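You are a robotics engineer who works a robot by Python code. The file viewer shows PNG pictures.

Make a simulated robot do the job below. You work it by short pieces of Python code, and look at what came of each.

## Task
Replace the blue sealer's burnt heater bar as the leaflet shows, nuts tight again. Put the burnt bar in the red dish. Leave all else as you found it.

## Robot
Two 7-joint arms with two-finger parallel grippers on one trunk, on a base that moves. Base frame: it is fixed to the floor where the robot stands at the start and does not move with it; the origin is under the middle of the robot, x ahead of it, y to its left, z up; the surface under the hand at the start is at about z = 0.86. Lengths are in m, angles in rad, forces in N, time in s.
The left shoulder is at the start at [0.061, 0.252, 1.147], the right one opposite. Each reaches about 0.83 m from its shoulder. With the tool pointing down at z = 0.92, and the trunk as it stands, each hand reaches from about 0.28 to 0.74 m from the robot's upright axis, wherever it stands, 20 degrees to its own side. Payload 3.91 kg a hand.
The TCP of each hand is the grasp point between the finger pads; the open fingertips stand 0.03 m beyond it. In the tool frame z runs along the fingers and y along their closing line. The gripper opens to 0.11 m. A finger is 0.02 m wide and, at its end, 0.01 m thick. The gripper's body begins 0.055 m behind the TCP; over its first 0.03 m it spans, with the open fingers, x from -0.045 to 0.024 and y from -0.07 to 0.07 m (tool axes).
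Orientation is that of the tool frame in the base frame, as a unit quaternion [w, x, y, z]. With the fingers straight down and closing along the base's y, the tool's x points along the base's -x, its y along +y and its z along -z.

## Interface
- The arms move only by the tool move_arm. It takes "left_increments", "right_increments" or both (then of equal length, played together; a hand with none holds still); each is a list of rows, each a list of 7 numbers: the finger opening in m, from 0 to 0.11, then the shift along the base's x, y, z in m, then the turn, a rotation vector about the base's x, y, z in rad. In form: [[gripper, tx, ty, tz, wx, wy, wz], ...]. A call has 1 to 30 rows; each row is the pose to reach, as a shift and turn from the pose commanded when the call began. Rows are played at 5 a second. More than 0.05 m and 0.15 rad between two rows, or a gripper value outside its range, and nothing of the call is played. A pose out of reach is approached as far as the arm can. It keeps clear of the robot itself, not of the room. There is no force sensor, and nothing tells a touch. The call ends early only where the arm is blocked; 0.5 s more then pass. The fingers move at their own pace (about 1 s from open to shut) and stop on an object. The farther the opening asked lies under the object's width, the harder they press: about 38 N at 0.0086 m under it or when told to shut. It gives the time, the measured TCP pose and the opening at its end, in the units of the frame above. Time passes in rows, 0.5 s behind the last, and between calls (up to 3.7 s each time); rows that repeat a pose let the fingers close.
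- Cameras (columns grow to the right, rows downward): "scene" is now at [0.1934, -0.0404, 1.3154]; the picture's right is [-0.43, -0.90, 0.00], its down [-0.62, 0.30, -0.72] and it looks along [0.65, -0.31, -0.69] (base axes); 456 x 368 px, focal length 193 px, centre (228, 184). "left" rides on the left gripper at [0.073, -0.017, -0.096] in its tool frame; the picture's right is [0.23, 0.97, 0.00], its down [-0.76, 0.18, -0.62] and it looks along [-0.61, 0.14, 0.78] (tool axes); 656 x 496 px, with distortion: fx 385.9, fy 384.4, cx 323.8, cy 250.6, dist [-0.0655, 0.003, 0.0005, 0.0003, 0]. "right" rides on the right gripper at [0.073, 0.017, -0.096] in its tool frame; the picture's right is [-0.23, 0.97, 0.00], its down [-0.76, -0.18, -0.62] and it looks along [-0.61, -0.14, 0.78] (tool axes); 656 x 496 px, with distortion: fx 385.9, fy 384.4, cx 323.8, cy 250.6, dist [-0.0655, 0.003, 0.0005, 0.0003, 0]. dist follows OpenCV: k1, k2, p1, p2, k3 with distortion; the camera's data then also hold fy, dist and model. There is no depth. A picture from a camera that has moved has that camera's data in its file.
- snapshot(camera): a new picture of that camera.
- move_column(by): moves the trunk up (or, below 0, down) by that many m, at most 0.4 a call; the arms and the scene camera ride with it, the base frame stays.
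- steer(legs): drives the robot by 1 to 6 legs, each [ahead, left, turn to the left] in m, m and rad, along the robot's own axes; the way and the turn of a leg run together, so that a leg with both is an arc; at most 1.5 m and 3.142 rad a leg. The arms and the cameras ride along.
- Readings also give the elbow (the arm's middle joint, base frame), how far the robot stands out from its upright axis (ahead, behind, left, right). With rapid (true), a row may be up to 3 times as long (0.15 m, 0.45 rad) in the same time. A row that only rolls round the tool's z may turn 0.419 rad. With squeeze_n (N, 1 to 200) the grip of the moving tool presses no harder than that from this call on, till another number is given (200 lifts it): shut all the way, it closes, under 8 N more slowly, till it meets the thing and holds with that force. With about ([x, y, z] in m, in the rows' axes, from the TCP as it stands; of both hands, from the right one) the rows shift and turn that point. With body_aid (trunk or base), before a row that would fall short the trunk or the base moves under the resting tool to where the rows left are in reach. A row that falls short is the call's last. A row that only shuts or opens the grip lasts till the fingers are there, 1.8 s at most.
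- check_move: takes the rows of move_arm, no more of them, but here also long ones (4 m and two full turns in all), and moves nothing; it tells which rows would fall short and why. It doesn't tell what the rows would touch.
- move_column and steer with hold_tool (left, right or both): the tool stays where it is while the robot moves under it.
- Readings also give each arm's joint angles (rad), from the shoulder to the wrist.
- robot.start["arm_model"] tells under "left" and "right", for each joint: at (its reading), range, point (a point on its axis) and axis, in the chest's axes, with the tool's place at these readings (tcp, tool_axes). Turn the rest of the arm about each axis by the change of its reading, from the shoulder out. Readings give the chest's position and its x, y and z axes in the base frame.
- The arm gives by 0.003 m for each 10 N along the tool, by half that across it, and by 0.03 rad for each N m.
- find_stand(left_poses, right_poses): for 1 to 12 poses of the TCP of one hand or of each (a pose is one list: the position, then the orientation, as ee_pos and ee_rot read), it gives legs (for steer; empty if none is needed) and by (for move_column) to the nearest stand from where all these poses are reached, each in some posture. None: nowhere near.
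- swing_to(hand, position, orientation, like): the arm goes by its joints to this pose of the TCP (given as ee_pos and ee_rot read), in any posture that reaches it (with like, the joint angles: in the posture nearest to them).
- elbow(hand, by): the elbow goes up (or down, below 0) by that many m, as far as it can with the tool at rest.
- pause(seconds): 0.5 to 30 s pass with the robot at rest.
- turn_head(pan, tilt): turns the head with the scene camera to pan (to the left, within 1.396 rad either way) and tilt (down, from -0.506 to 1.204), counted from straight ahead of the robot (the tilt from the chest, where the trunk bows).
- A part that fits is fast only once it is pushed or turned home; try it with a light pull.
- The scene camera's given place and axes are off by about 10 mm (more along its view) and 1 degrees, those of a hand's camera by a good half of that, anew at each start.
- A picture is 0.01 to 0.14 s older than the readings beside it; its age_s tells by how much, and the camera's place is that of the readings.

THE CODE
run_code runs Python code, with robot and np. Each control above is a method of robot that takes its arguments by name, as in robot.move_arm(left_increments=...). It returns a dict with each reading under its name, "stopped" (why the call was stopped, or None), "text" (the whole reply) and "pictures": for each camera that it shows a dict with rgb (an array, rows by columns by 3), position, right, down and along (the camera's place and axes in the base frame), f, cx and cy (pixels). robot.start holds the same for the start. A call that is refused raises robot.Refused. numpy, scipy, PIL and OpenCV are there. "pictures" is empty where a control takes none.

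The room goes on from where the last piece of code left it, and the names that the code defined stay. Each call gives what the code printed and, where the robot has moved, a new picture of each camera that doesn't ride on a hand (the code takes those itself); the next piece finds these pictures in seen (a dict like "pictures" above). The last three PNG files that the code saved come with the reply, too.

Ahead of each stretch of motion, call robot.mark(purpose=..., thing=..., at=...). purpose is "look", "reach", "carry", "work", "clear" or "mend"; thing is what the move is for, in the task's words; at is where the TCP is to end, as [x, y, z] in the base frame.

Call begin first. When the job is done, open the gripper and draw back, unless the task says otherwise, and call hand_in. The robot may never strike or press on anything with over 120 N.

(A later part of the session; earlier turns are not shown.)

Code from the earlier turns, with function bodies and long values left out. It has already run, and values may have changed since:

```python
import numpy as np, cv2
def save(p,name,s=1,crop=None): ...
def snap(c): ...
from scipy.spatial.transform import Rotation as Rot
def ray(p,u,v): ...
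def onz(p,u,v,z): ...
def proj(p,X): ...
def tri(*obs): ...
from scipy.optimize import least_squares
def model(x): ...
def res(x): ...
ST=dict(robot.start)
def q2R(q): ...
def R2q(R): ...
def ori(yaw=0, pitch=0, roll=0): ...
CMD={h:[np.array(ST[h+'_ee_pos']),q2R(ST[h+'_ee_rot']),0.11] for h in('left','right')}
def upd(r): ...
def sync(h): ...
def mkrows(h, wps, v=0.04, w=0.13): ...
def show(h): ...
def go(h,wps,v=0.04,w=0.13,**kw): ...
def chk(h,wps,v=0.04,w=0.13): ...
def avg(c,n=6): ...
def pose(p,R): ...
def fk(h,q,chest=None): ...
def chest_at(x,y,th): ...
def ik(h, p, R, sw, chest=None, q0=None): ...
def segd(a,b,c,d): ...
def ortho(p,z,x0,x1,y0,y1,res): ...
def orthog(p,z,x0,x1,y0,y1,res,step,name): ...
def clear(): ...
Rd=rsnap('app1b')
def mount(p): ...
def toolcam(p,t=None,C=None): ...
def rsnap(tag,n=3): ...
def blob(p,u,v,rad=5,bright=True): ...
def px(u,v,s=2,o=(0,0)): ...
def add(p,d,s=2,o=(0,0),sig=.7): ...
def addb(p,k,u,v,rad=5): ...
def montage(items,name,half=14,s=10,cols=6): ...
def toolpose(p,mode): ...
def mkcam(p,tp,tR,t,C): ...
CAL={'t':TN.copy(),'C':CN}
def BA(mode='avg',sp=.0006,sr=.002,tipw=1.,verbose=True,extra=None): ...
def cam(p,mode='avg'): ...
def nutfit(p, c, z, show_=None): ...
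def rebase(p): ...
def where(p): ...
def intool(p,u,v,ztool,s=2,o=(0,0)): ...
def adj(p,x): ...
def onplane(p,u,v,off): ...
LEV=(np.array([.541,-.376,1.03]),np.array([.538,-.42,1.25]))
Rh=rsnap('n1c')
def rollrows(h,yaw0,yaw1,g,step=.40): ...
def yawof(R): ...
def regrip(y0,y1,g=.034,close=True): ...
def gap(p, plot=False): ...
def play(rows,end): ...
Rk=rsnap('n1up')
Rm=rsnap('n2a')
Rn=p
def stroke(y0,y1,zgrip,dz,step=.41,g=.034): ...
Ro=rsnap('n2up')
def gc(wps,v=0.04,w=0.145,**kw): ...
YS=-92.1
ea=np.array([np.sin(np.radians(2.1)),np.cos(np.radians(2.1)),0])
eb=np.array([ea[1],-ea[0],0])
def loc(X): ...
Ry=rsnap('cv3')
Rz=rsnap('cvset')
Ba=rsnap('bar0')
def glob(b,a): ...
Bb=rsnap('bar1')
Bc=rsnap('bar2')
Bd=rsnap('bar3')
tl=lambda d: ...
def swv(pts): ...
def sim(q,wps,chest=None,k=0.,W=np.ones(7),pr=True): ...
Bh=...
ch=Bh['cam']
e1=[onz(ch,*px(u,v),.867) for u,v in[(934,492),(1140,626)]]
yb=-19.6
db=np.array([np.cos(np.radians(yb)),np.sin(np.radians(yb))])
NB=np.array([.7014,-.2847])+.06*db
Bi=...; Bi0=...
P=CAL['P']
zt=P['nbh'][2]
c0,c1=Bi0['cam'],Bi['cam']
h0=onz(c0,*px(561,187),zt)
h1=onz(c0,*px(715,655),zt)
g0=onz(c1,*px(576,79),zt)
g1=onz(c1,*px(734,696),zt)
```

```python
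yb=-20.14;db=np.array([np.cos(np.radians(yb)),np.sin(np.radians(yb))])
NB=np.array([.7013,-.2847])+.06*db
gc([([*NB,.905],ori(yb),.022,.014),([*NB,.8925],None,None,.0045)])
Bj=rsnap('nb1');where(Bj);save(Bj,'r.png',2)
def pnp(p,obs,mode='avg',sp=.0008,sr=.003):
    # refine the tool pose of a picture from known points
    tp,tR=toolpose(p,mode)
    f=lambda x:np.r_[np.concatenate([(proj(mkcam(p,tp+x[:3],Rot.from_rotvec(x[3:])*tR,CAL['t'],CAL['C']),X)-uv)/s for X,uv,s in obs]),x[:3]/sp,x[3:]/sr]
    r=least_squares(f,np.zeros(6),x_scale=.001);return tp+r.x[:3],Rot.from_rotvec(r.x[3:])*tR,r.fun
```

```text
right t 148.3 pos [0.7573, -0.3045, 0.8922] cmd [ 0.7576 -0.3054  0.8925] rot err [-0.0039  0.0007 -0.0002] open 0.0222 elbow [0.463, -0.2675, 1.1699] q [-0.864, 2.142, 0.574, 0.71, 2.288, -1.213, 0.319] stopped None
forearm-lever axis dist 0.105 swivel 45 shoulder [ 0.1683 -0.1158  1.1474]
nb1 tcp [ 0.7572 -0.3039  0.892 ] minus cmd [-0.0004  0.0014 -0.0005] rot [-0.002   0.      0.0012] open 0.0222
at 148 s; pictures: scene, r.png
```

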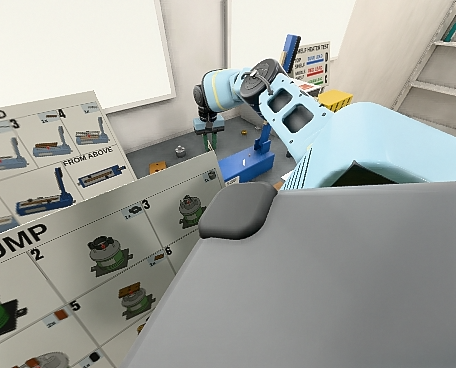

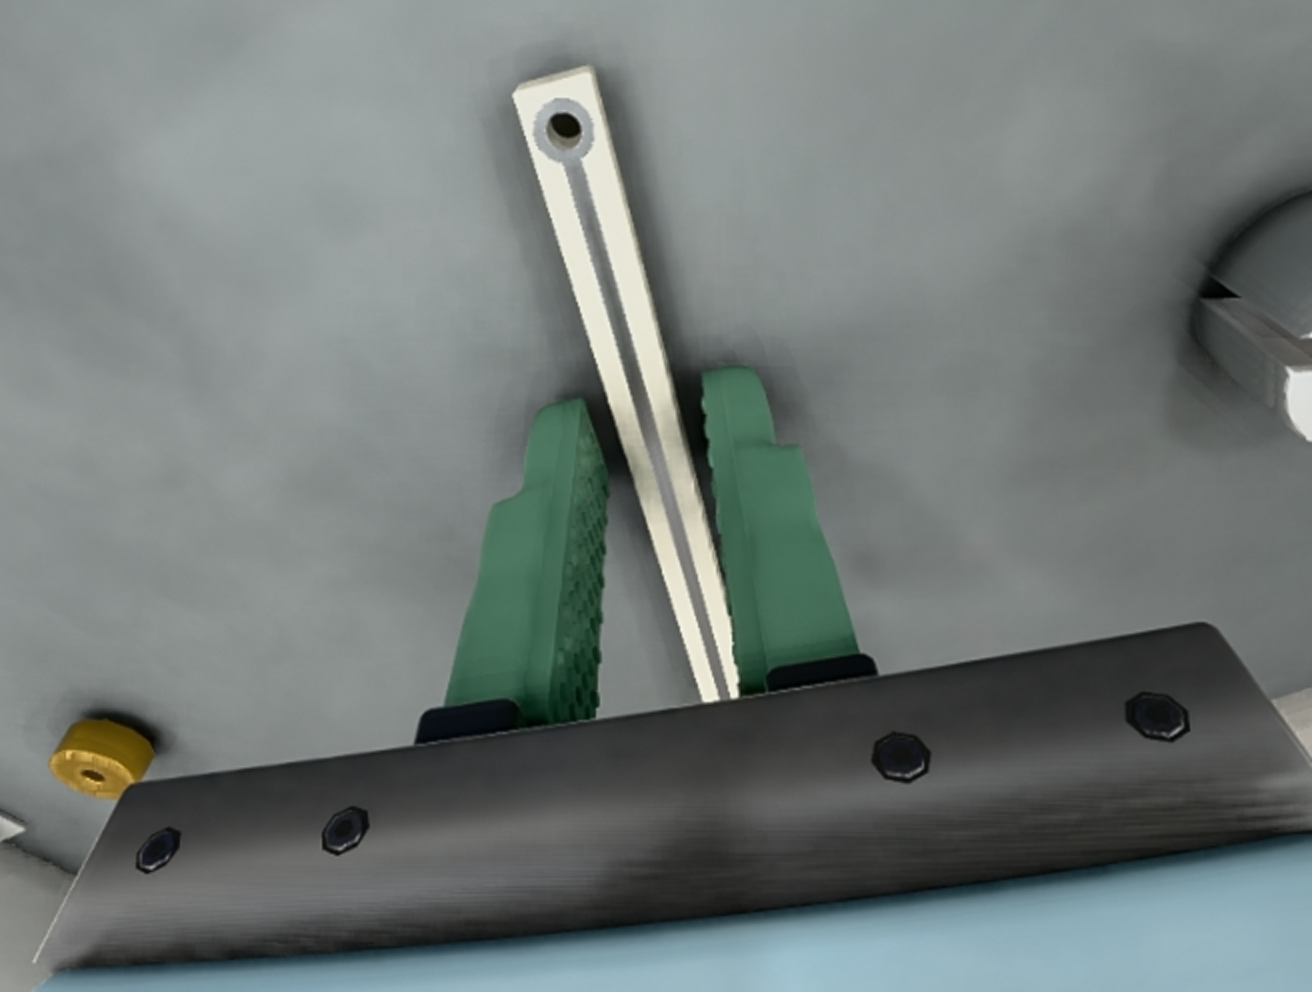

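```python
print(intool(Bj,564,129,.0248),intool(Bj,721,698,.0248),[intool(Bj,u,v,.0248) for u,v in[(513,96),(592,72)]])
NB2=NB+.007*db+np.array([0,-.0008])
gc([([*NB2,.8913],None,.018),(None,None,0.)],squeeze_n=35)
Bk=rsnap('nb2');where(Bk)
robot.mark(purpose='carry',thing='new heater bar',at=[.556,-.182,.975])
gc([([*NB2,.90],None,None,.005),([NB2[0]-.005,NB2[1]+.003,.95],None,None,.025),([.73,-.275,.995],ori(-24),None)])
Bl=rsnap('nb3');where(Bl);save(Bl,'r.png',2);save(Bk,'r0.png',1)
```

```text
[ 0.0589 -0.0002  0.0248] [-0.0836 -0.0014  0.0248] [array([ 0.0652, -0.0062,  0.0248]), array([0.0656, 0.006 , 0.0248])]
right t 149.0 pos [0.7636, -0.3077, 0.8921] cmd [ 0.7642 -0.3086  0.8913] rot err [-0.0016  0.0023 -0.0002] open 0.0107 elbow [0.4713, -0.2621, 1.1601] q [-0.927, 2.173, 0.604, 0.606, 2.33, -1.244, 0.267] stopped None
forearm-lever axis dist 0.110 swivel 44 shoulder [ 0.1681 -0.1157  1.1474]
nb2 tcp [ 0.7634 -0.3079  0.8918] minus cmd [-0.0008  0.0007  0.0005] rot [-0.0006  0.0009  0.0015] open 0.0107
right t 150.9 pos [0.7299, -0.2738, 0.9957] cmd [ 0.73  -0.275  0.995] rot err [0.0004 0.002  0.006 ] open 0.0107 elbow [0.4278, -0.3011, 1.2433] q [-0.398, 2.082, 0.414, 1.042, 2.122, -1.34, 0.599] stopped None
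forearm-lever axis dist 0.105 swivel 56 shoulder [ 0.1682 -0.1157  1.1476]
nb3 tcp [ 0.7294 -0.2743  0.9953] minus cmd [-0.0006  0.0007  0.0003] rot [-0.0001  0.0021  0.0059] open 0.0107
at 151 s; pictures: scene, r.png, r0.png
```

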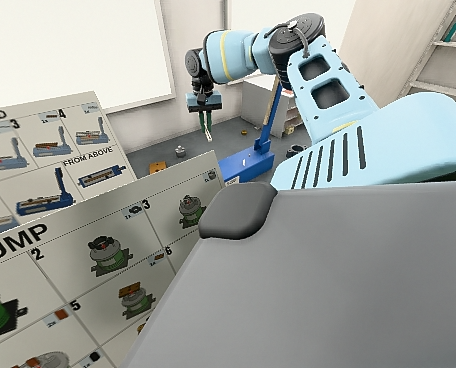

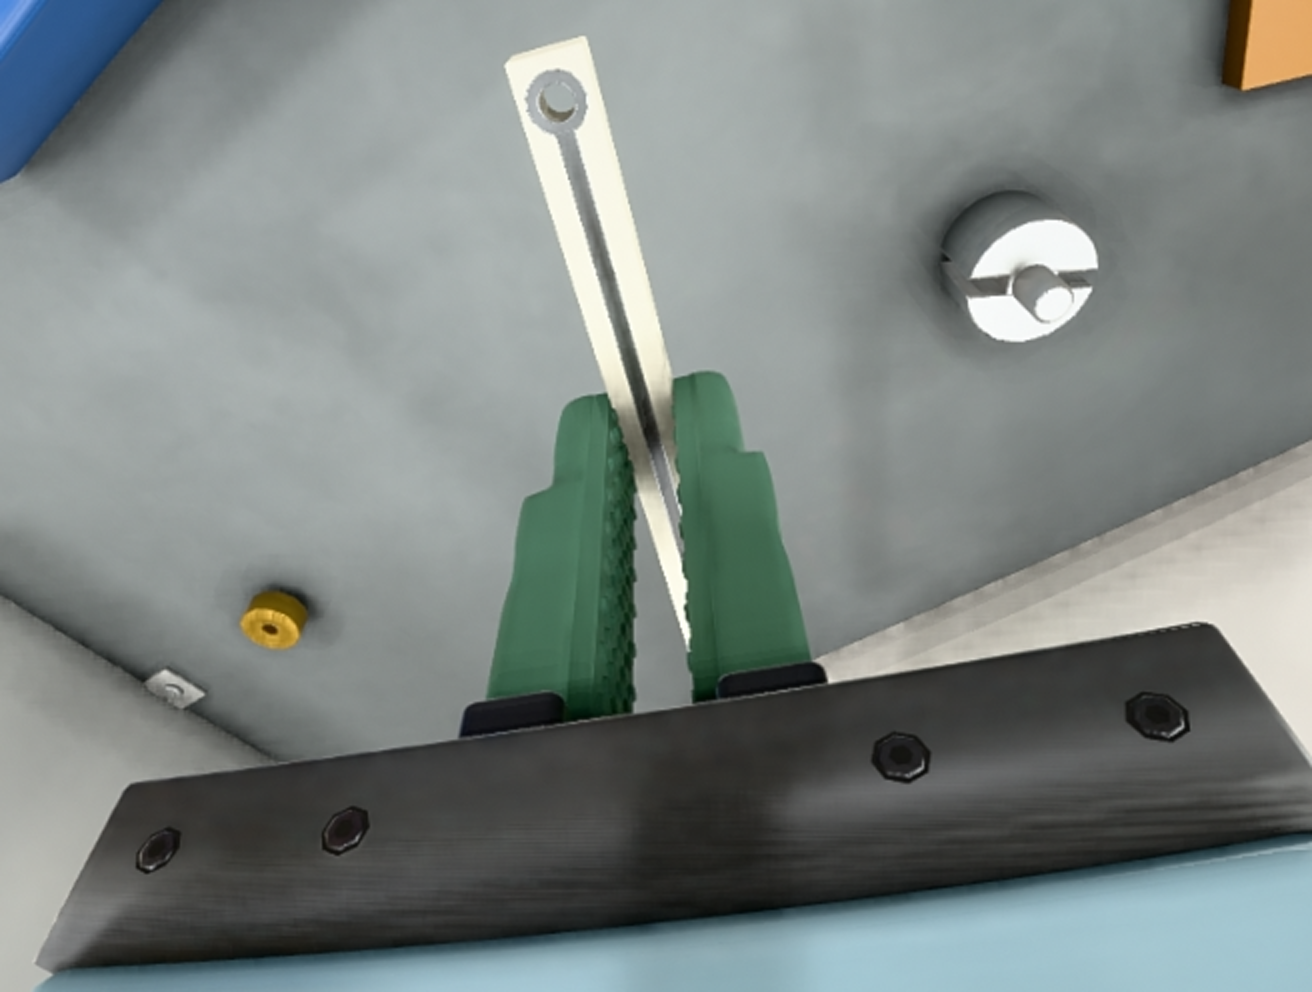

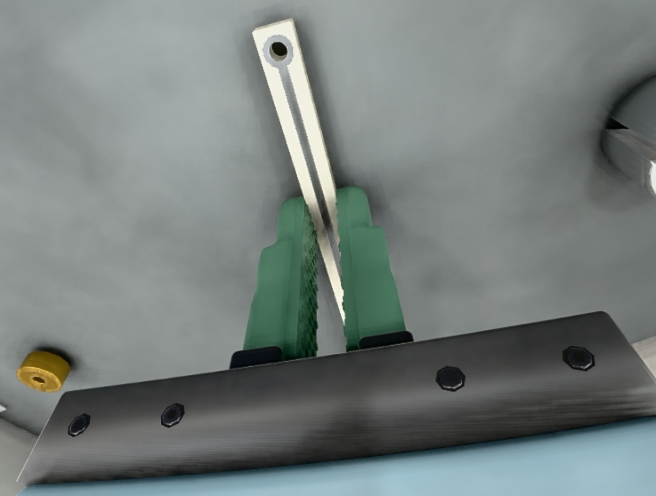

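```python
from scipy.ndimage import map_coordinates
def edgepts(c,A,B,n=40,half=.002,chan=None,sign=0):
    # sub-pixel edge points near the 3D segment A-B (horizontal), returned as pixels
    A=np.array(A,float);B=np.array(B,float);d=(B-A)/np.linalg.norm(B-A);nr=np.cross([0,0,1.],d)
    img=c['rgb'].astype(float);g=img.mean(2) if chan is None else img@np.array(chan,float)
    s=np.linspace(-half,half,81);out=[]
    for t in np.linspace(0,1,n):
        X=A+(B-A)*t;u0=proj(c,X-nr*half);u1=proj(c,X+nr*half)
        uv=u0+(u1-u0)*np.linspace(0,1,81)[:,None]
        if uv.min()<2 or uv[:,0].max()>653 or uv[:,1].max()>493: continue
        tg=proj(c,X+d*.001)-proj(c,X);tg/=np.linalg.norm(tg)
        pr=np.mean([map_coordinates(g,[uv[:,1]+k*tg[1],uv[:,0]+k*tg[0]],order=1) for k in(-1.5,-.75,0,.75,1.5)],0)
        gr=np.gradient(pr);gr=np.abs(gr) if sign==0 else gr*sign
        gs=np.convolve(gr,np.ones(7)/7,'same');i=np.argmax(gs);w=np.clip(gs-gs[i]*.5,0,None)*(np.abs(np.arange(81)-i)<12)
        if w.sum()==0: continue
        k=(w*np.arange(81)).sum()/w.sum();out.append(u0+(u1-u0)*k/80)
    return np.array(out)
def fitline(c,uv,z):
    X=np.array([onz(c,u,v,z) for u,v in uv]);return X
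def rfit(x,y):
    k=np.ones(len(x),bool)
    for _ in range(4):
        co=np.polyfit(x[k],y[k],1);e=y-np.polyval(co,x);k=np.abs(e)<max(2.5*np.std(e[k]),3e-5)
    return co,np.std(e[k]),k.sum()
def circle(c,X,r,half=.001,chan=None,sign=0,arc=(0,360),n=36):
    img=c['rgb'].astype(float);g=img.mean(2) if chan is None else img@np.array(chan,float);X=np.array(X,float)
    for it in range(3):
        pts=[]
        for a in np.radians(np.linspace(*arc,n,endpoint=False)):
            d=np.array([np.cos(a),np.sin(a),0]);u0=proj(c,X+d*(r-half));u1=proj(c,X+d*(r+half));uv=u0+(u1-u0)*np.linspace(0,1,41)[:,None]
            pr=map_coordinates(g,[uv[:,1],uv[:,0]],order=1);gr=np.gradient(pr);gr=np.abs(gr) if sign==0 else gr*sign
            gs=np.convolve(gr,np.ones(7)/7,'same');i=np.argmax(gs);w=np.clip(gs-gs[i]*.5,0,None)*(np.abs(np.arange(41)-i)<12)
            if w.sum()>0: pts.append(X[:2]+d[:2]*(r-half+2*half*(w*np.arange(41)).sum()/w.sum()/40))
        pts=np.array(pts);o=least_squares(lambda x:(np.linalg.norm(pts-x[:2],axis=1)-x[2])/1e-4,[X[0],X[1],r],loss='cauchy',x_scale=1e-3);X[:2]=o.x[:2];r=o.x[2]
    return X,r,np.median(np.abs(o.fun))*1e-4
def TC(p): return toolcam(p,CAL['t'],CAL['C'])
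def barinhand(p,z=.0247):
    tc=TC(p)
    X,r,e=circle(tc,intool(p,557,101,z),.0046,chan=[1,0,-.7])
    a=np.vstack([edgepts(tc,[.068,-.006,z],[.014,-.006,z],30,.0015),edgepts(tc,[-.016,-.006,z],[-.055,-.006,z],20,.0015)])
    A=fitline(tc,a,z);ca=rfit(A[:,0],A[:,1])
    b=edgepts(tc,[.068,.006,z],[.014,.006,z],30,.0015,chan=[1,0,-.7]);B=fitline(tc,b,z);cb=rfit(B[:,0],B[:,1])
    print(p['tag'],'eyelet',X,r,e,'edge-',ca,'edge+',cb);return X,ca,cb
np.set_printoptions(precision=5)
for p in(Bk,Bl): barinhand(p)
tc=TC(Bc);z=.0237
for nm,p in(('old seated',Bc),('old lifted',Bd)):
    tc=TC(p);a=np.vstack([edgepts(tc,[.068,-.006,z],[.014,-.006,z],30,.0015,chan=[-1,0,1]),edgepts(tc,[-.016,-.006,z],[-.05,-.006,z],20,.0015,chan=[-1,0,1])]);A=fitline(tc,a,z);print(nm,rfit(A[:,0],A[:,1]))
H0=glob(0,.106-.066)
gc([([.66,-.215,1.015],ori(-48),None),([.585,-.183,1.0],ori(-80),None),([*H0,.988],ori(YS),None,.02)])
Bm=rsnap('ins0');where(Bm);save(Bm,'r.png',2);barinhand(Bm);
```

```text
nb2 eyelet [ 0.06277 -0.00021  0.0247 ] 0.0046018255461971495 7.285918640326194e-05 edge- (array([-0.00127, -0.00604]), np.float64(1.9882331442945894e-05), np.int64(45)) edge+ (array([0.00728, 0.00596]), np.float64(0.0001500472938568645), np.int64(30))
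nb3 eyelet [ 0.06284 -0.0002   0.0247 ] 0.004536674241113023 6.70195438449441e-05 edge- (array([-0.00048, -0.00605]), np.float64(2.398633892201034e-05), np.int64(44)) edge+ (array([-0.00037,  0.00651]), np.float64(2.4894316804064528e-05), np.int64(30))
old seated (array([ 0.00356, -0.006  ]), np.float64(3.261882232910938e-05), np.int64(49))
old lifted (array([ 0.00333, -0.00596]), np.float64(2.7359960345653742e-05), np.int64(49))
right t 153.1 pos [0.5591, -0.1792, 0.9876] cmd [ 0.55783 -0.18103  0.988  ] rot err [-0.00283  0.00005  0.00271] open 0.0107 elbow [0.339, -0.3769, 1.2678] q [0.4, 1.958, -0.136, 2.0, 1.859, -1.248, 2.435] stopped None
forearm-lever axis dist 0.145 swivel 66 shoulder [ 0.16816 -0.11573  1.14761]
ins0 tcp [ 0.55884 -0.17992  0.98759] minus cmd [ 0.00101  0.0011  -0.00041] rot [-0.00264  0.00025  0.00331] open 0.0107
ins0 eyelet [ 0.06279 -0.00022  0.0247 ] 0.004571719106733376 3.787519890469798e-05 edge- (array([-0.00037, -0.00603]), np.float64(3.078997317257013e-05), np.int64(47)) edge+ (array([-0.00001,  0.00651]), np.float64(1.9085985128787845e-05), np.int64(30))
at 153 s; pictures: scene, r.png
```

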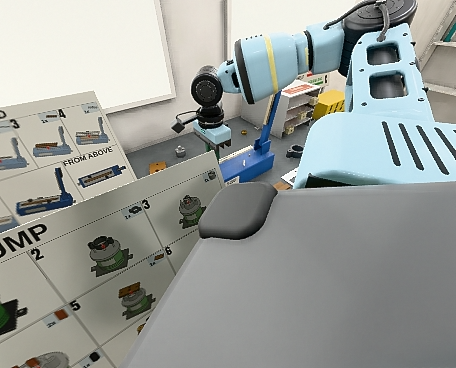

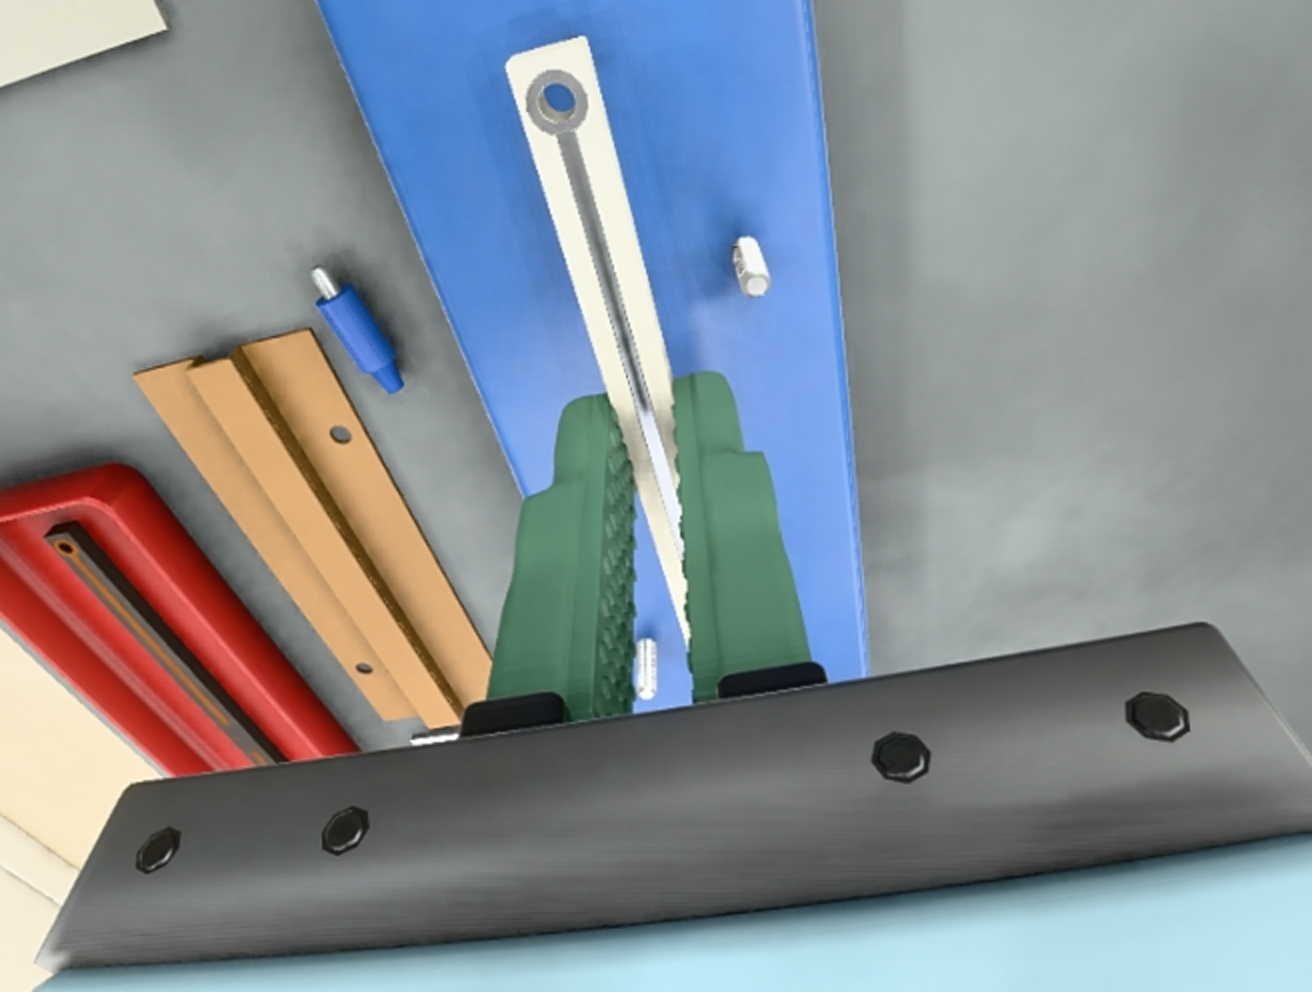

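```python
def g3(b,a,z): return np.r_[glob(b,a),z]
def vis(uv,p):
    # drop pixels near the green fingers or the hand's body
    im=p['rgb'].astype(int);gm=((im[...,1]>im[...,0]+18)&(im[...,1]>im[...,2]+8)).astype(np.uint8);gm=cv2.dilate(gm,np.ones((11,11),np.uint8))
    return np.array([q for q in uv if not gm[int(q[1]),int(q[0])] and q[1]<385-.148*(q[0]-63)]).reshape(-1,2)
def studtop(c,k):
    X,r,e=circle(c,CAL['P'][k],.0017,half=.0006,arc=(0,360));return X,r,e
def locate(p,pts,pr=True):
    c=cam(p);E=[]
    for b in(-.0435,.0435):
        uv=vis(edgepts(c,g3(b,.13,.9235),g3(b,-.1,.9235),90,.004,chan=[-1,0,1]),p);E.append(uv)
    tp,tR=toolpose(p,'avg')
    def f(x):
        cc=mkcam(p,tp+x[:3],Rot.from_rotvec(x[3:6])*tR,CAL['t'],CAL['C'])
        r=[(proj(cc,CAL['P'][k])-px(*uv))/(.5 if k[0]=='s' or k[:3]=='pin' else 1.) for k,uv in pts.items()]
        r+=[np.array([loc(onz(cc,u,v,.9235))[0]-x[6+i] for u,v in e])/.0003 for i,e in enumerate(E)]
        return np.concatenate(r+[x[:3]/.0008,x[3:6]/.002])
    o=least_squares(f,np.r_[np.zeros(6),-.0435,.0435],x_scale=.001,loss='soft_l1')
    t,Rr=tp+o.x[:3],Rot.from_rotvec(o.x[3:6])*tR
    if pr: print(p['tag'],'corr',o.x,'n',[len(e) for e in E],'pt res',o.fun[:2*len(pts)].round(1),'tool local',loc(t),'rot vs ideal',(Rr*ori(YS).inv()).as_rotvec())
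    p['pose']=(t,Rr);return t,Rr
t,Rr=locate(Ba,{'plug':(348,260),'s2':(711,49),'s1':(612,572)})
t,Rr=locate(Bb,{'plug':(228,176)})
cc=mkcam(Bb,t,Rr,CAL['t'],CAL['C']);a=np.vstack([edgepts(cc,g3(-.006,.03,.9322),g3(-.006,-.11,.9322),40,.0015,chan=[-1,0,1])]);A=np.array([loc(x) for x in fitline(cc,a,.9322)]);print('old bar edge',rfit(A[:,1],A[:,0]))
pts={'s2':(757,285),'s1':(646,692),'plug':(396,389),'foot':(168,29)}
t,Rr=locate(Bm,pts)
HN=np.array([.0628,-.0002,.0247]);HF=HN+[-.212,.0001,0]
print(loc(t+Rr.apply(HN)),loc(t+Rr.apply(HF)))
montage([(Bm,k,px(*uv)) for k,uv in pts.items()],'m.png',half=14,s=12,cols=4)
```

```text
bar0 corr [-0.00087  0.00028 -0.00021  0.00112  0.00008  0.00172 -0.04373  0.04447] n [42, 39] pt res [-0.3 -0.5  0.4  0.2 -1.  -0.2] tool local [ 0.00042 -0.00025  0.99832] rot vs ideal [-0.00372 -0.00037  0.00349]
bar1 corr [-0.00013  0.00029  0.00004  0.00014  0.0001   0.002   -0.04324  0.04443] n [38, 49] pt res [-0.2 -0.1] tool local [-0.00032 -0.03886  0.95592] rot vs ideal [-0.00237  0.00175  0.00338]
old bar edge (array([-0.00177, -0.00592]), np.float64(3.527375204003366e-05), np.int64(39))
ins0 corr [-0.00102 -0.00011  0.00047  0.00209 -0.00029  0.00165 -0.04406  0.04435] n [45, 74] pt res [-0.7  0.5  0.8  0.2  0.1 -0.7 -0.1 -1.5] tool local [-0.00005  0.04099  0.98807] rot vs ideal [-0.00055 -0.00004  0.00496]
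[-0.00056  0.10378  0.96333] [ 0.00059 -0.10822  0.96345]
at 153 s; pictures: m.png
```

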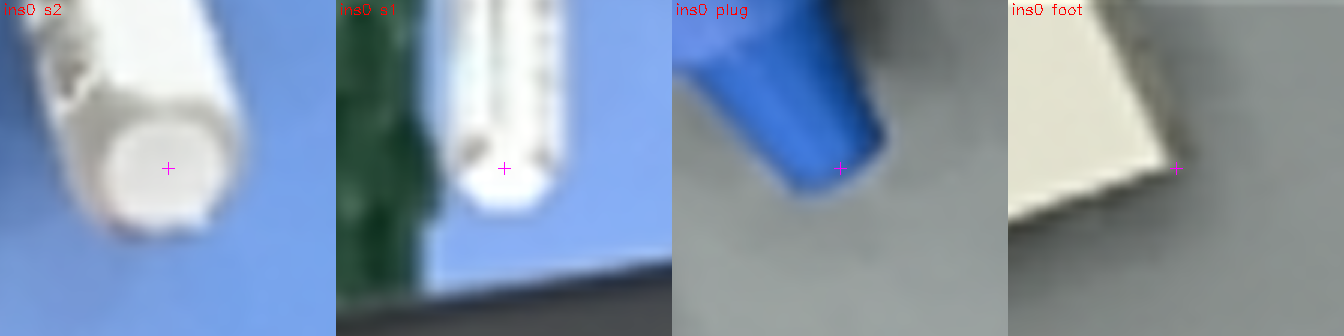

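```python
def nudge(db_=0,da=0,dz=0,rv=(0,0,0),g=None,v=.01):
    return (CMD['right'][0]+db_*eb+da*ea+[0,0,dz],Rot.from_rotvec(rv)*CMD['right'][1],g,v)
gc([nudge(.0002,.0022,-.019,(0.001,0,-.005),v=.007)])
Bn=rsnap('ins1');where(Bn);save(Bn,'r.png',2);barinhand(Bn)
c=cam(Bn);montage([(Bn,k,proj(c,X)) for k,X in[('s2',P['s2']),('plug',P['plug']),('foot',P['foot']),('pin',g3(0,.106,.934))]],'m.png',half=16,s=12,cols=4)
print({k:proj(c,P[k])*2+.5 for k in('s2','plug','foot','s1')})
```

```text
right t 154.2 pos [0.5586, -0.1763, 0.9691] cmd [ 0.55811 -0.17883  0.969  ] rot err [-0.00383  0.00006 -0.00077] open 0.0107 elbow [0.3446, -0.3742, 1.2594] q [0.34, 1.941, -0.12, 2.002, 1.822, -1.215, 2.463] stopped None
forearm-lever axis dist 0.141 swivel 65 shoulder [ 0.16826 -0.11583  1.14759]
ins1 tcp [ 0.55865 -0.17687  0.96917] minus cmd [0.00055 0.00197 0.00017] rot [-0.00338 -0.      -0.00017] open 0.0107
ins1 eyelet [ 0.06279 -0.00021  0.0247 ] 0.00458051455523467 3.3489747535362865e-05 edge- (array([-0.00004, -0.00604]), np.float64(3.0613912956911336e-05), np.int64(47)) edge+ (array([0.00006, 0.00652]), np.float64(2.2941822999963026e-05), np.int64(30))
{'s2': array([766.41958, 343.8585 ]), 'plug': array([385.16949, 428.93773]), 'foot': array([133.15482,  56.75966]), 's1': array([651.17063, 752.57882])}
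at 154 s; pictures: scene, r.png, m.png
```

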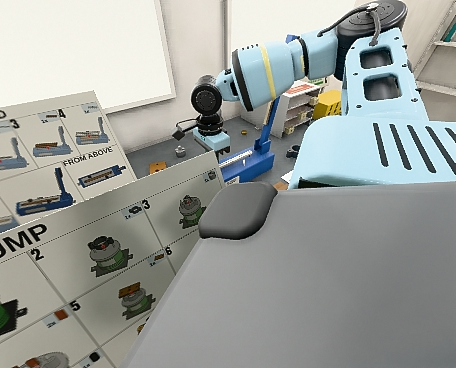

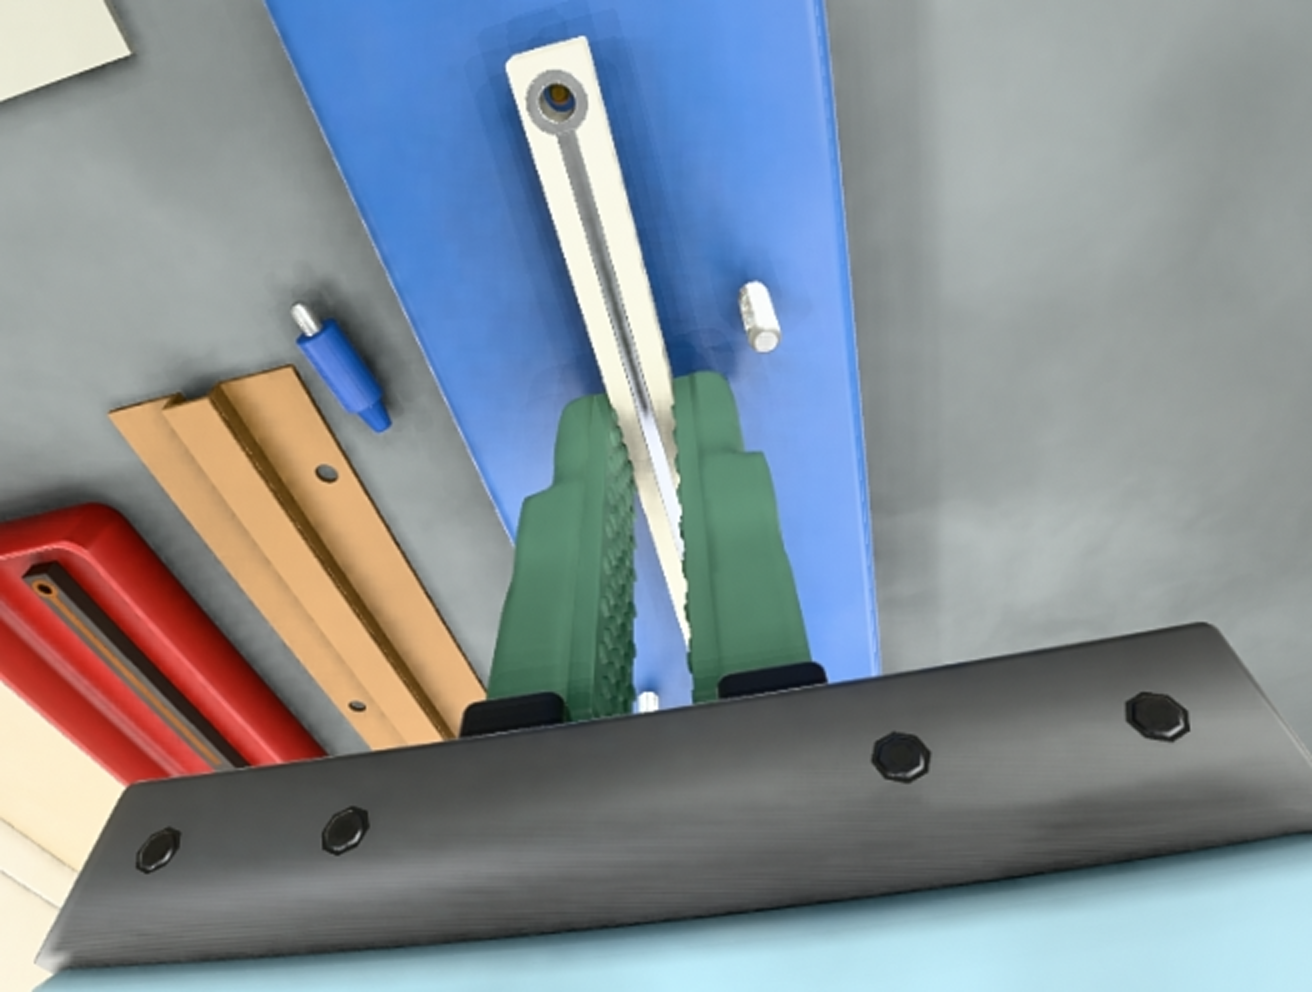

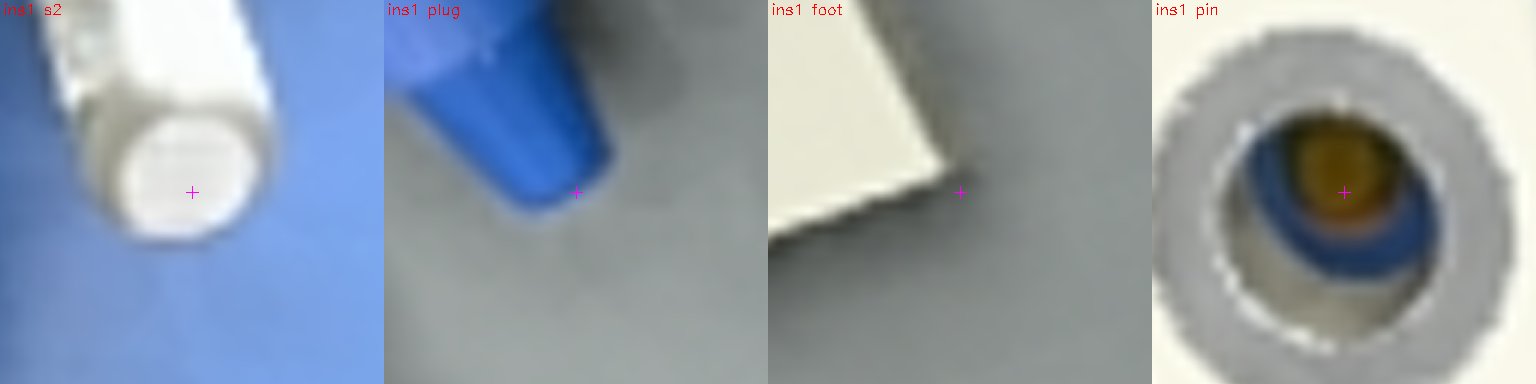

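```python
P['pinL']=g3(0,.106,.934)
def off(c,X,dx,dy,s=12): return tuple((proj(c,X)+np.array([dx,dy])/s)*2+.5)
pts={'s2':off(c,P['s2'],-5,-15),'plug':off(c,P['plug'],-8,-3),'foot':off(c,P['foot'],-10,-22),'pinL':off(c,P['pinL'],-1,-20)}
t,Rr=locate(Bn,pts)
print(loc(t+Rr.apply(HN)),loc(t+Rr.apply(HF)))
```

```text
ins1 corr [ 0.00007 -0.00051  0.00008  0.00086 -0.0005   0.00307 -0.04399  0.0445 ] n [45, 66] pt res [ 0.1  0.3 -0.1 -0.6  0.3  0.1 -0.1 -0.1] tool local [0.00076 0.04368 0.96925] rot vs ideal [-0.00152 -0.00052 -0.0021 ]
[0.00071 0.10645 0.94446] [ 0.00036 -0.10555  0.94478]
at 154 s; pictures: none, as the robot has not moved
```

```python
robot.mark(purpose='work',thing='new heater bar',at=[*H0,.9558])
w1=nudge(-.0006,-.0004,-.002,(0,0,.001))
gc([w1,(np.r_[w1[0][:2],.9556],None,None,.002)])
Bo=rsnap('ins2');where(Bo);save(Bo,'r.png',2);barinhand(Bo)
c=cam(Bo);montage([(Bo,k,proj(c,X)) for k,X in[('s2',P['s2']),('plug',P['plug']),('foot',P['foot']),('pin',g3(0,.106,.934))]],'m.png',half=16,s=12,cols=4)
```

```text
right t 156.0 pos [0.5574, -0.1776, 0.9566] cmd [ 0.55749 -0.17921  0.9556 ] rot err [-0.00389 -0.00277  0.00105] open 0.0107 elbow [0.3472, -0.3754, 1.2562] q [0.325, 1.927, -0.131, 2.009, 1.794, -1.192, 2.471] stopped None
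forearm-lever axis dist 0.141 swivel 65 shoulder [ 0.16709 -0.11501  1.14752]
ins2 tcp [ 0.5571  -0.17768  0.95745] minus cmd [-0.00039  0.00153  0.00185] rot [-0.00271 -0.00237  0.00173] open 0.0107
ins2 eyelet [ 0.0628  -0.00019  0.0247 ] 0.004587115263553239 4.599670483056065e-05 edge- (array([ 0.     , -0.00602]), np.float64(2.467833942210634e-05), np.int64(47)) edge+ (array([0.00089, 0.00646]), np.float64(2.499798116611225e-05), np.int64(29))
at 156 s; pictures: scene, r.png, m.png
```

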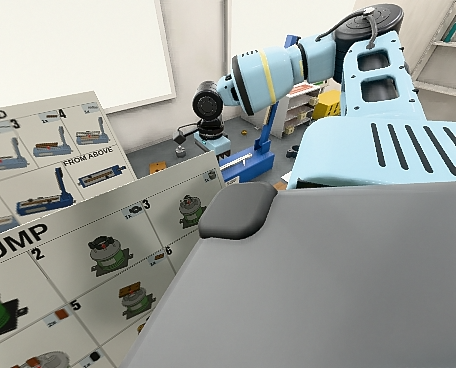

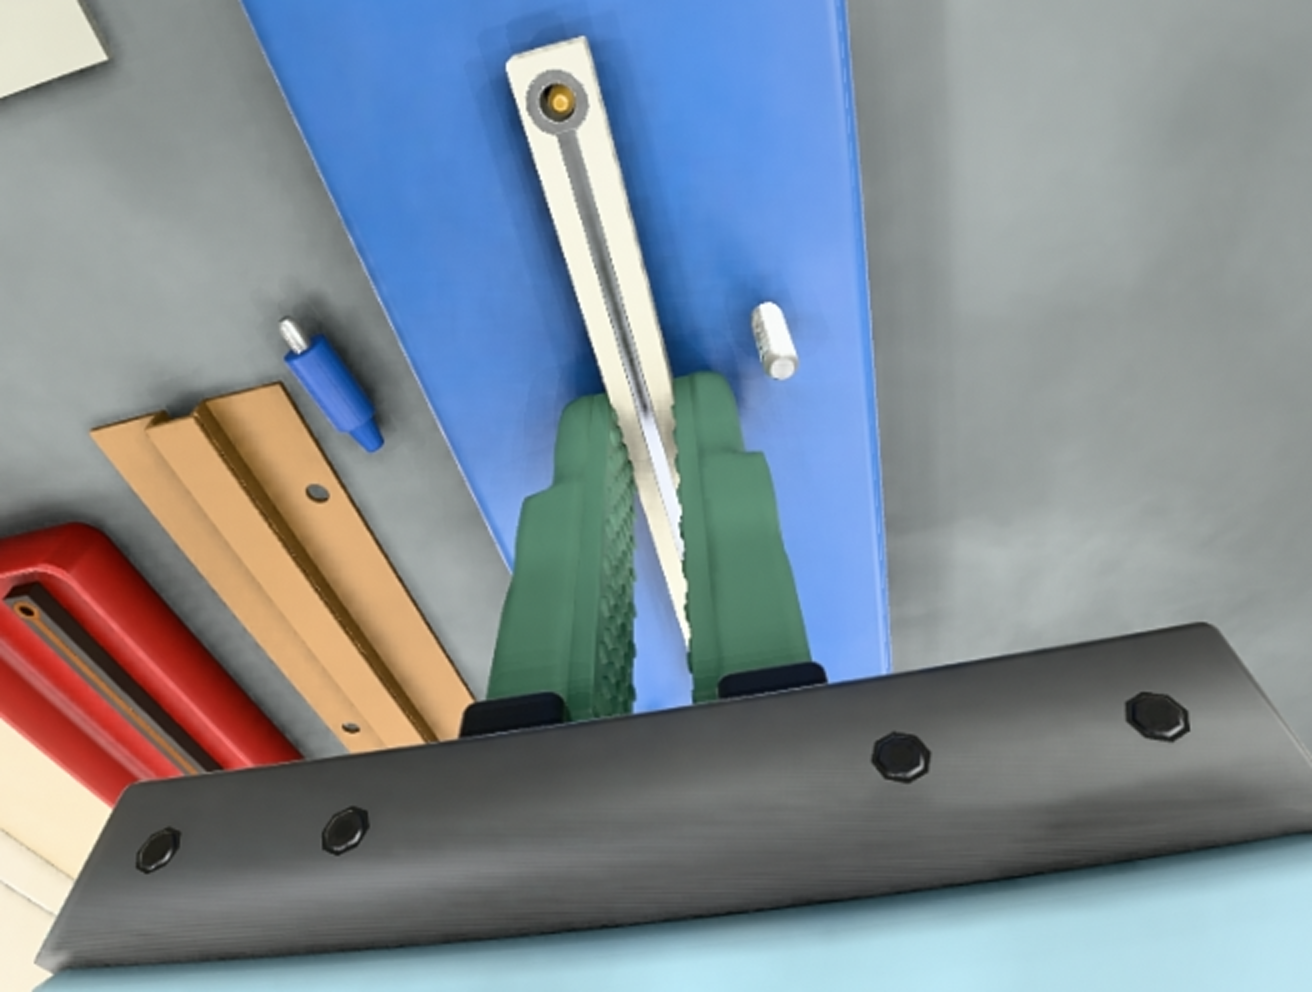

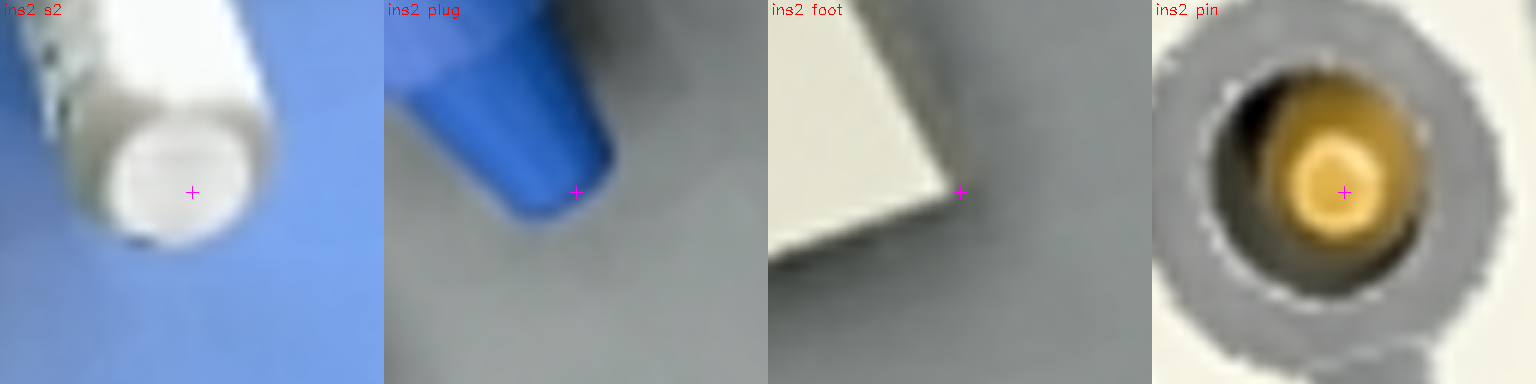

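```python
gc([nudge(0,0,-.0027,v=.0015)])
Bp=rsnap('ins3');where(Bp);barinhand(Bp)
robot.mark(purpose='clear',thing='new heater bar',at=[*glob(0,-.01),1.0])
p0=CMD['right'][0]
gc([(np.r_[p0[:2],.957],None,None),(None,None,.021),(np.r_[p0[:2],.98],None,.021,.015),(np.r_[glob(0,-.01),1.0],None,.03,.03)])
Bq=rsnap('ins4');where(Bq);save(Bq,'r.png',2)
c=cam(Bq);print(c['position'])
montage([(Bo,'',px(557,101)),(Bp,'',px(557,101)),(Bq,'new',proj(c,g3(0,-.106,.9322))),(Ba,'old',proj(Ba['cam'],g3(0,-.106,.9322)))],'m.png',half=16,s=12,cols=4)
```

```text
right t 156.5 pos [0.5575, -0.1776, 0.9566] cmd [ 0.55749 -0.17921  0.9529 ] rot err [-0.00383  0.00006  0.00105] open 0.0107 elbow [0.3482, -0.3776, 1.2538] q [0.316, 1.927, -0.122, 2.007, 1.796, -1.194, 2.471] stopped None
forearm-lever axis dist 0.139 swivel 65 shoulder [ 0.16702 -0.11646  1.147  ]
ins3 tcp [ 0.55721 -0.17768  0.95741] minus cmd [-0.00029  0.00153  0.00451] rot [-0.00268 -0.00048  0.00176] open 0.0107
ins3 eyelet [ 0.06279 -0.00018  0.0247 ] 0.00458497413724402 4.824655519728013e-05 edge- (array([ 0.00012, -0.00603]), np.float64(2.66664693834206e-05), np.int64(46)) edge+ (array([0.00088, 0.00646]), np.float64(2.1360369126793285e-05), np.int64(30))
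right t 158.4 pos [0.554, -0.2292, 1.0013] cmd [ 0.556   -0.23099  1.     ] rot err [-0.00244 -0.00138  0.00105] open 0.0299 elbow [0.3068, -0.3894, 1.2808] q [0.648, 2.007, -0.415, 1.965, 1.908, -1.239, 2.281] stopped None
forearm-lever axis dist 0.135 swivel 64 shoulder [ 0.1681  -0.1162   1.14742]
ins4 tcp [ 0.55505 -0.22945  1.00043] minus cmd [-0.00094  0.00154  0.00043] rot [-0.00129 -0.00243  0.00142] open 0.0299
[ 0.57556 -0.14714  1.10047]
at 158 s; pictures: scene, r.png, m.png
```

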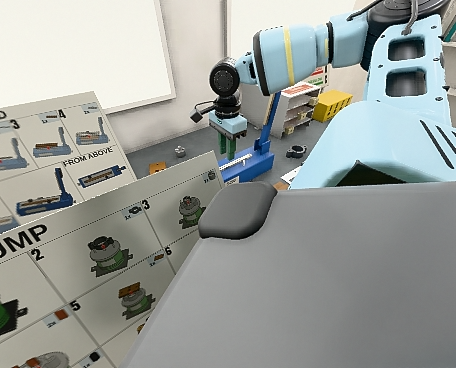

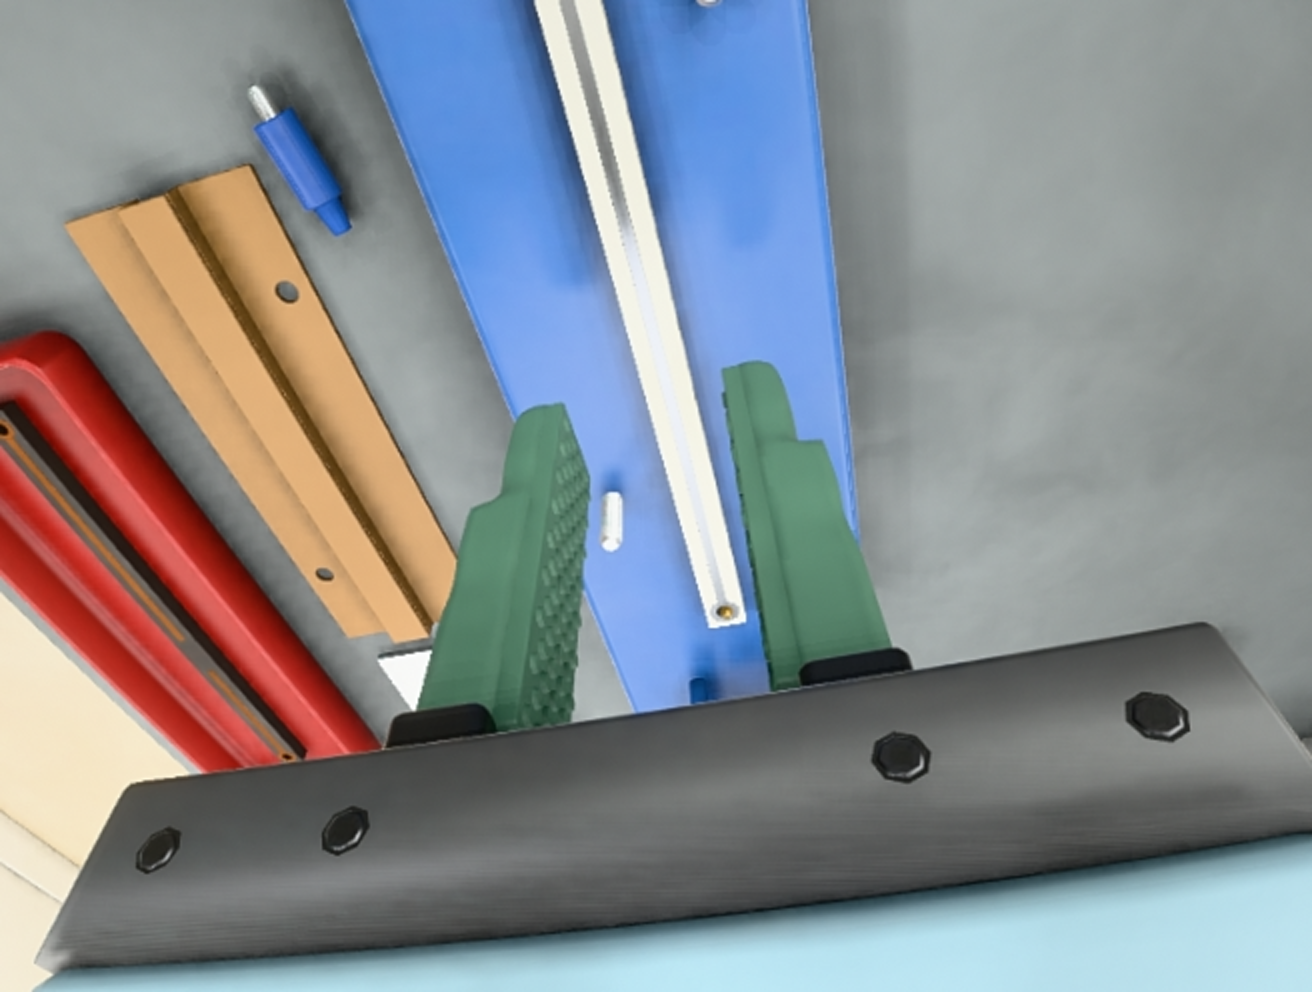

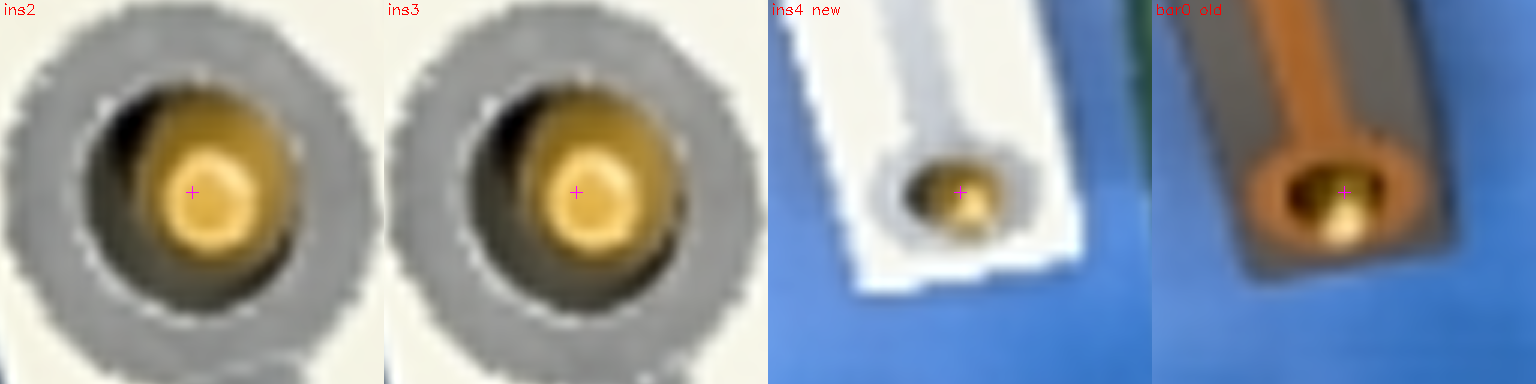

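```python
CMD['right'][0]=CMD['right'][0]+[-.0003,.0015,0]
CMD['right'][1]=Rot.from_rotvec([-.0025,-.0005,.001])*CMD['right'][1]
def hole(p,X,r=.0035):
    c=p if 'cam' not in p and 'tp' not in p else (p.get('cam') or cam(p))
    return circle(c,X,r,half=.0015,chan=[1,0,-1])
cz=cam(Rz);h2=circle(cz,onz(cz,*px(723,70),.8612),.0035,.0012,[1,0,-1]);h1=circle(cz,onz(cz,*px(610,637),.8612),.0035,.0012,[1,0,-1]);print(h2,h1)
cq=cam(Bq);print(onz(cq,*px(287,291),.8612),onz(cq,*px(324,574),.8612))
B2c=(h1[0]+h2[0])[:2]/2;print(B2c)
robot.mark(purpose='reach',thing='brown cover strip',at=[*B2c,.893])
gc([([.45,-.26,.99],ori(YS),None),([*B2c,.94],None,.028,.03),([*B2c,.905],None,None,.02),([*B2c,.8935],None,None,.006)])
Ca=rsnap('cv4');where(Ca);save(Ca,'r.png',2)
def holesinhand(p,z,chan=[1,0,-1],far=True,r=.0035):
    tc=TC(p);a=circle(tc,intool(p,723,69,z),r,.0015,chan)
    b=circle(tc,intool(p,609,636,z),r,.0015,chan) if far else None
    print(p['tag'],a,b);return a,b
holesinhand(Ca,.0318);holesinhand(Ry,.0314,far=False);holesinhand(Rz,.0312);
```

```text
(array([ 0.43665, -0.21355,  0.8612 ]), np.float64(0.0036280445940837674), np.float64(3.681140071015829e-05)) (array([ 0.38196, -0.33156,  0.8612 ]), np.float64(0.0032839822907243495), np.float64(9.21209417315866e-05))
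[ 0.43617 -0.21333  0.8612 ] [ 0.38085 -0.33216  0.8612 ]
[ 0.4093  -0.27255]
right t 160.8 pos [0.4091, -0.2724, 0.8952] cmd [ 0.4093  -0.27255  0.8935 ] rot err [ 0.00427  0.00134 -0.00012] open 0.0276 elbow [0.24, -0.3976, 1.3097] q [0.88, 2.201, -1.159, 2.381, 1.58, -0.744, 2.389] stopped None
forearm-lever axis dist 0.172 swivel 44 shoulder [ 0.16827 -0.11623  1.14739]
cv4 tcp [ 0.40852 -0.27233  0.89454] minus cmd [-0.00078  0.00022  0.00104] rot [0.00325 0.00153 0.00113] open 0.0276
cv4 (array([0.06039, 0.02559, 0.0318 ]), np.float64(0.0035742112478238464), np.float64(2.0937675570028257e-05)) (array([-0.05855, -0.0244 ,  0.0318 ]), np.float64(0.0034126152083042527), np.float64(6.399068648055566e-05))
cv3 (array([0.06059, 0.02489, 0.0314 ]), np.float64(0.0035727304746088645), np.float64(2.46338983296685e-05)) None
cvset (array([0.06029, 0.02493, 0.0312 ]), np.float64(0.003634078140458565), np.float64(3.41962808980197e-05)) (array([-0.0599 , -0.02549,  0.0312 ]), np.float64(0.0033056171230934337), np.float64(6.908433183429666e-05))
at 161 s; pictures: scene, r.png
```

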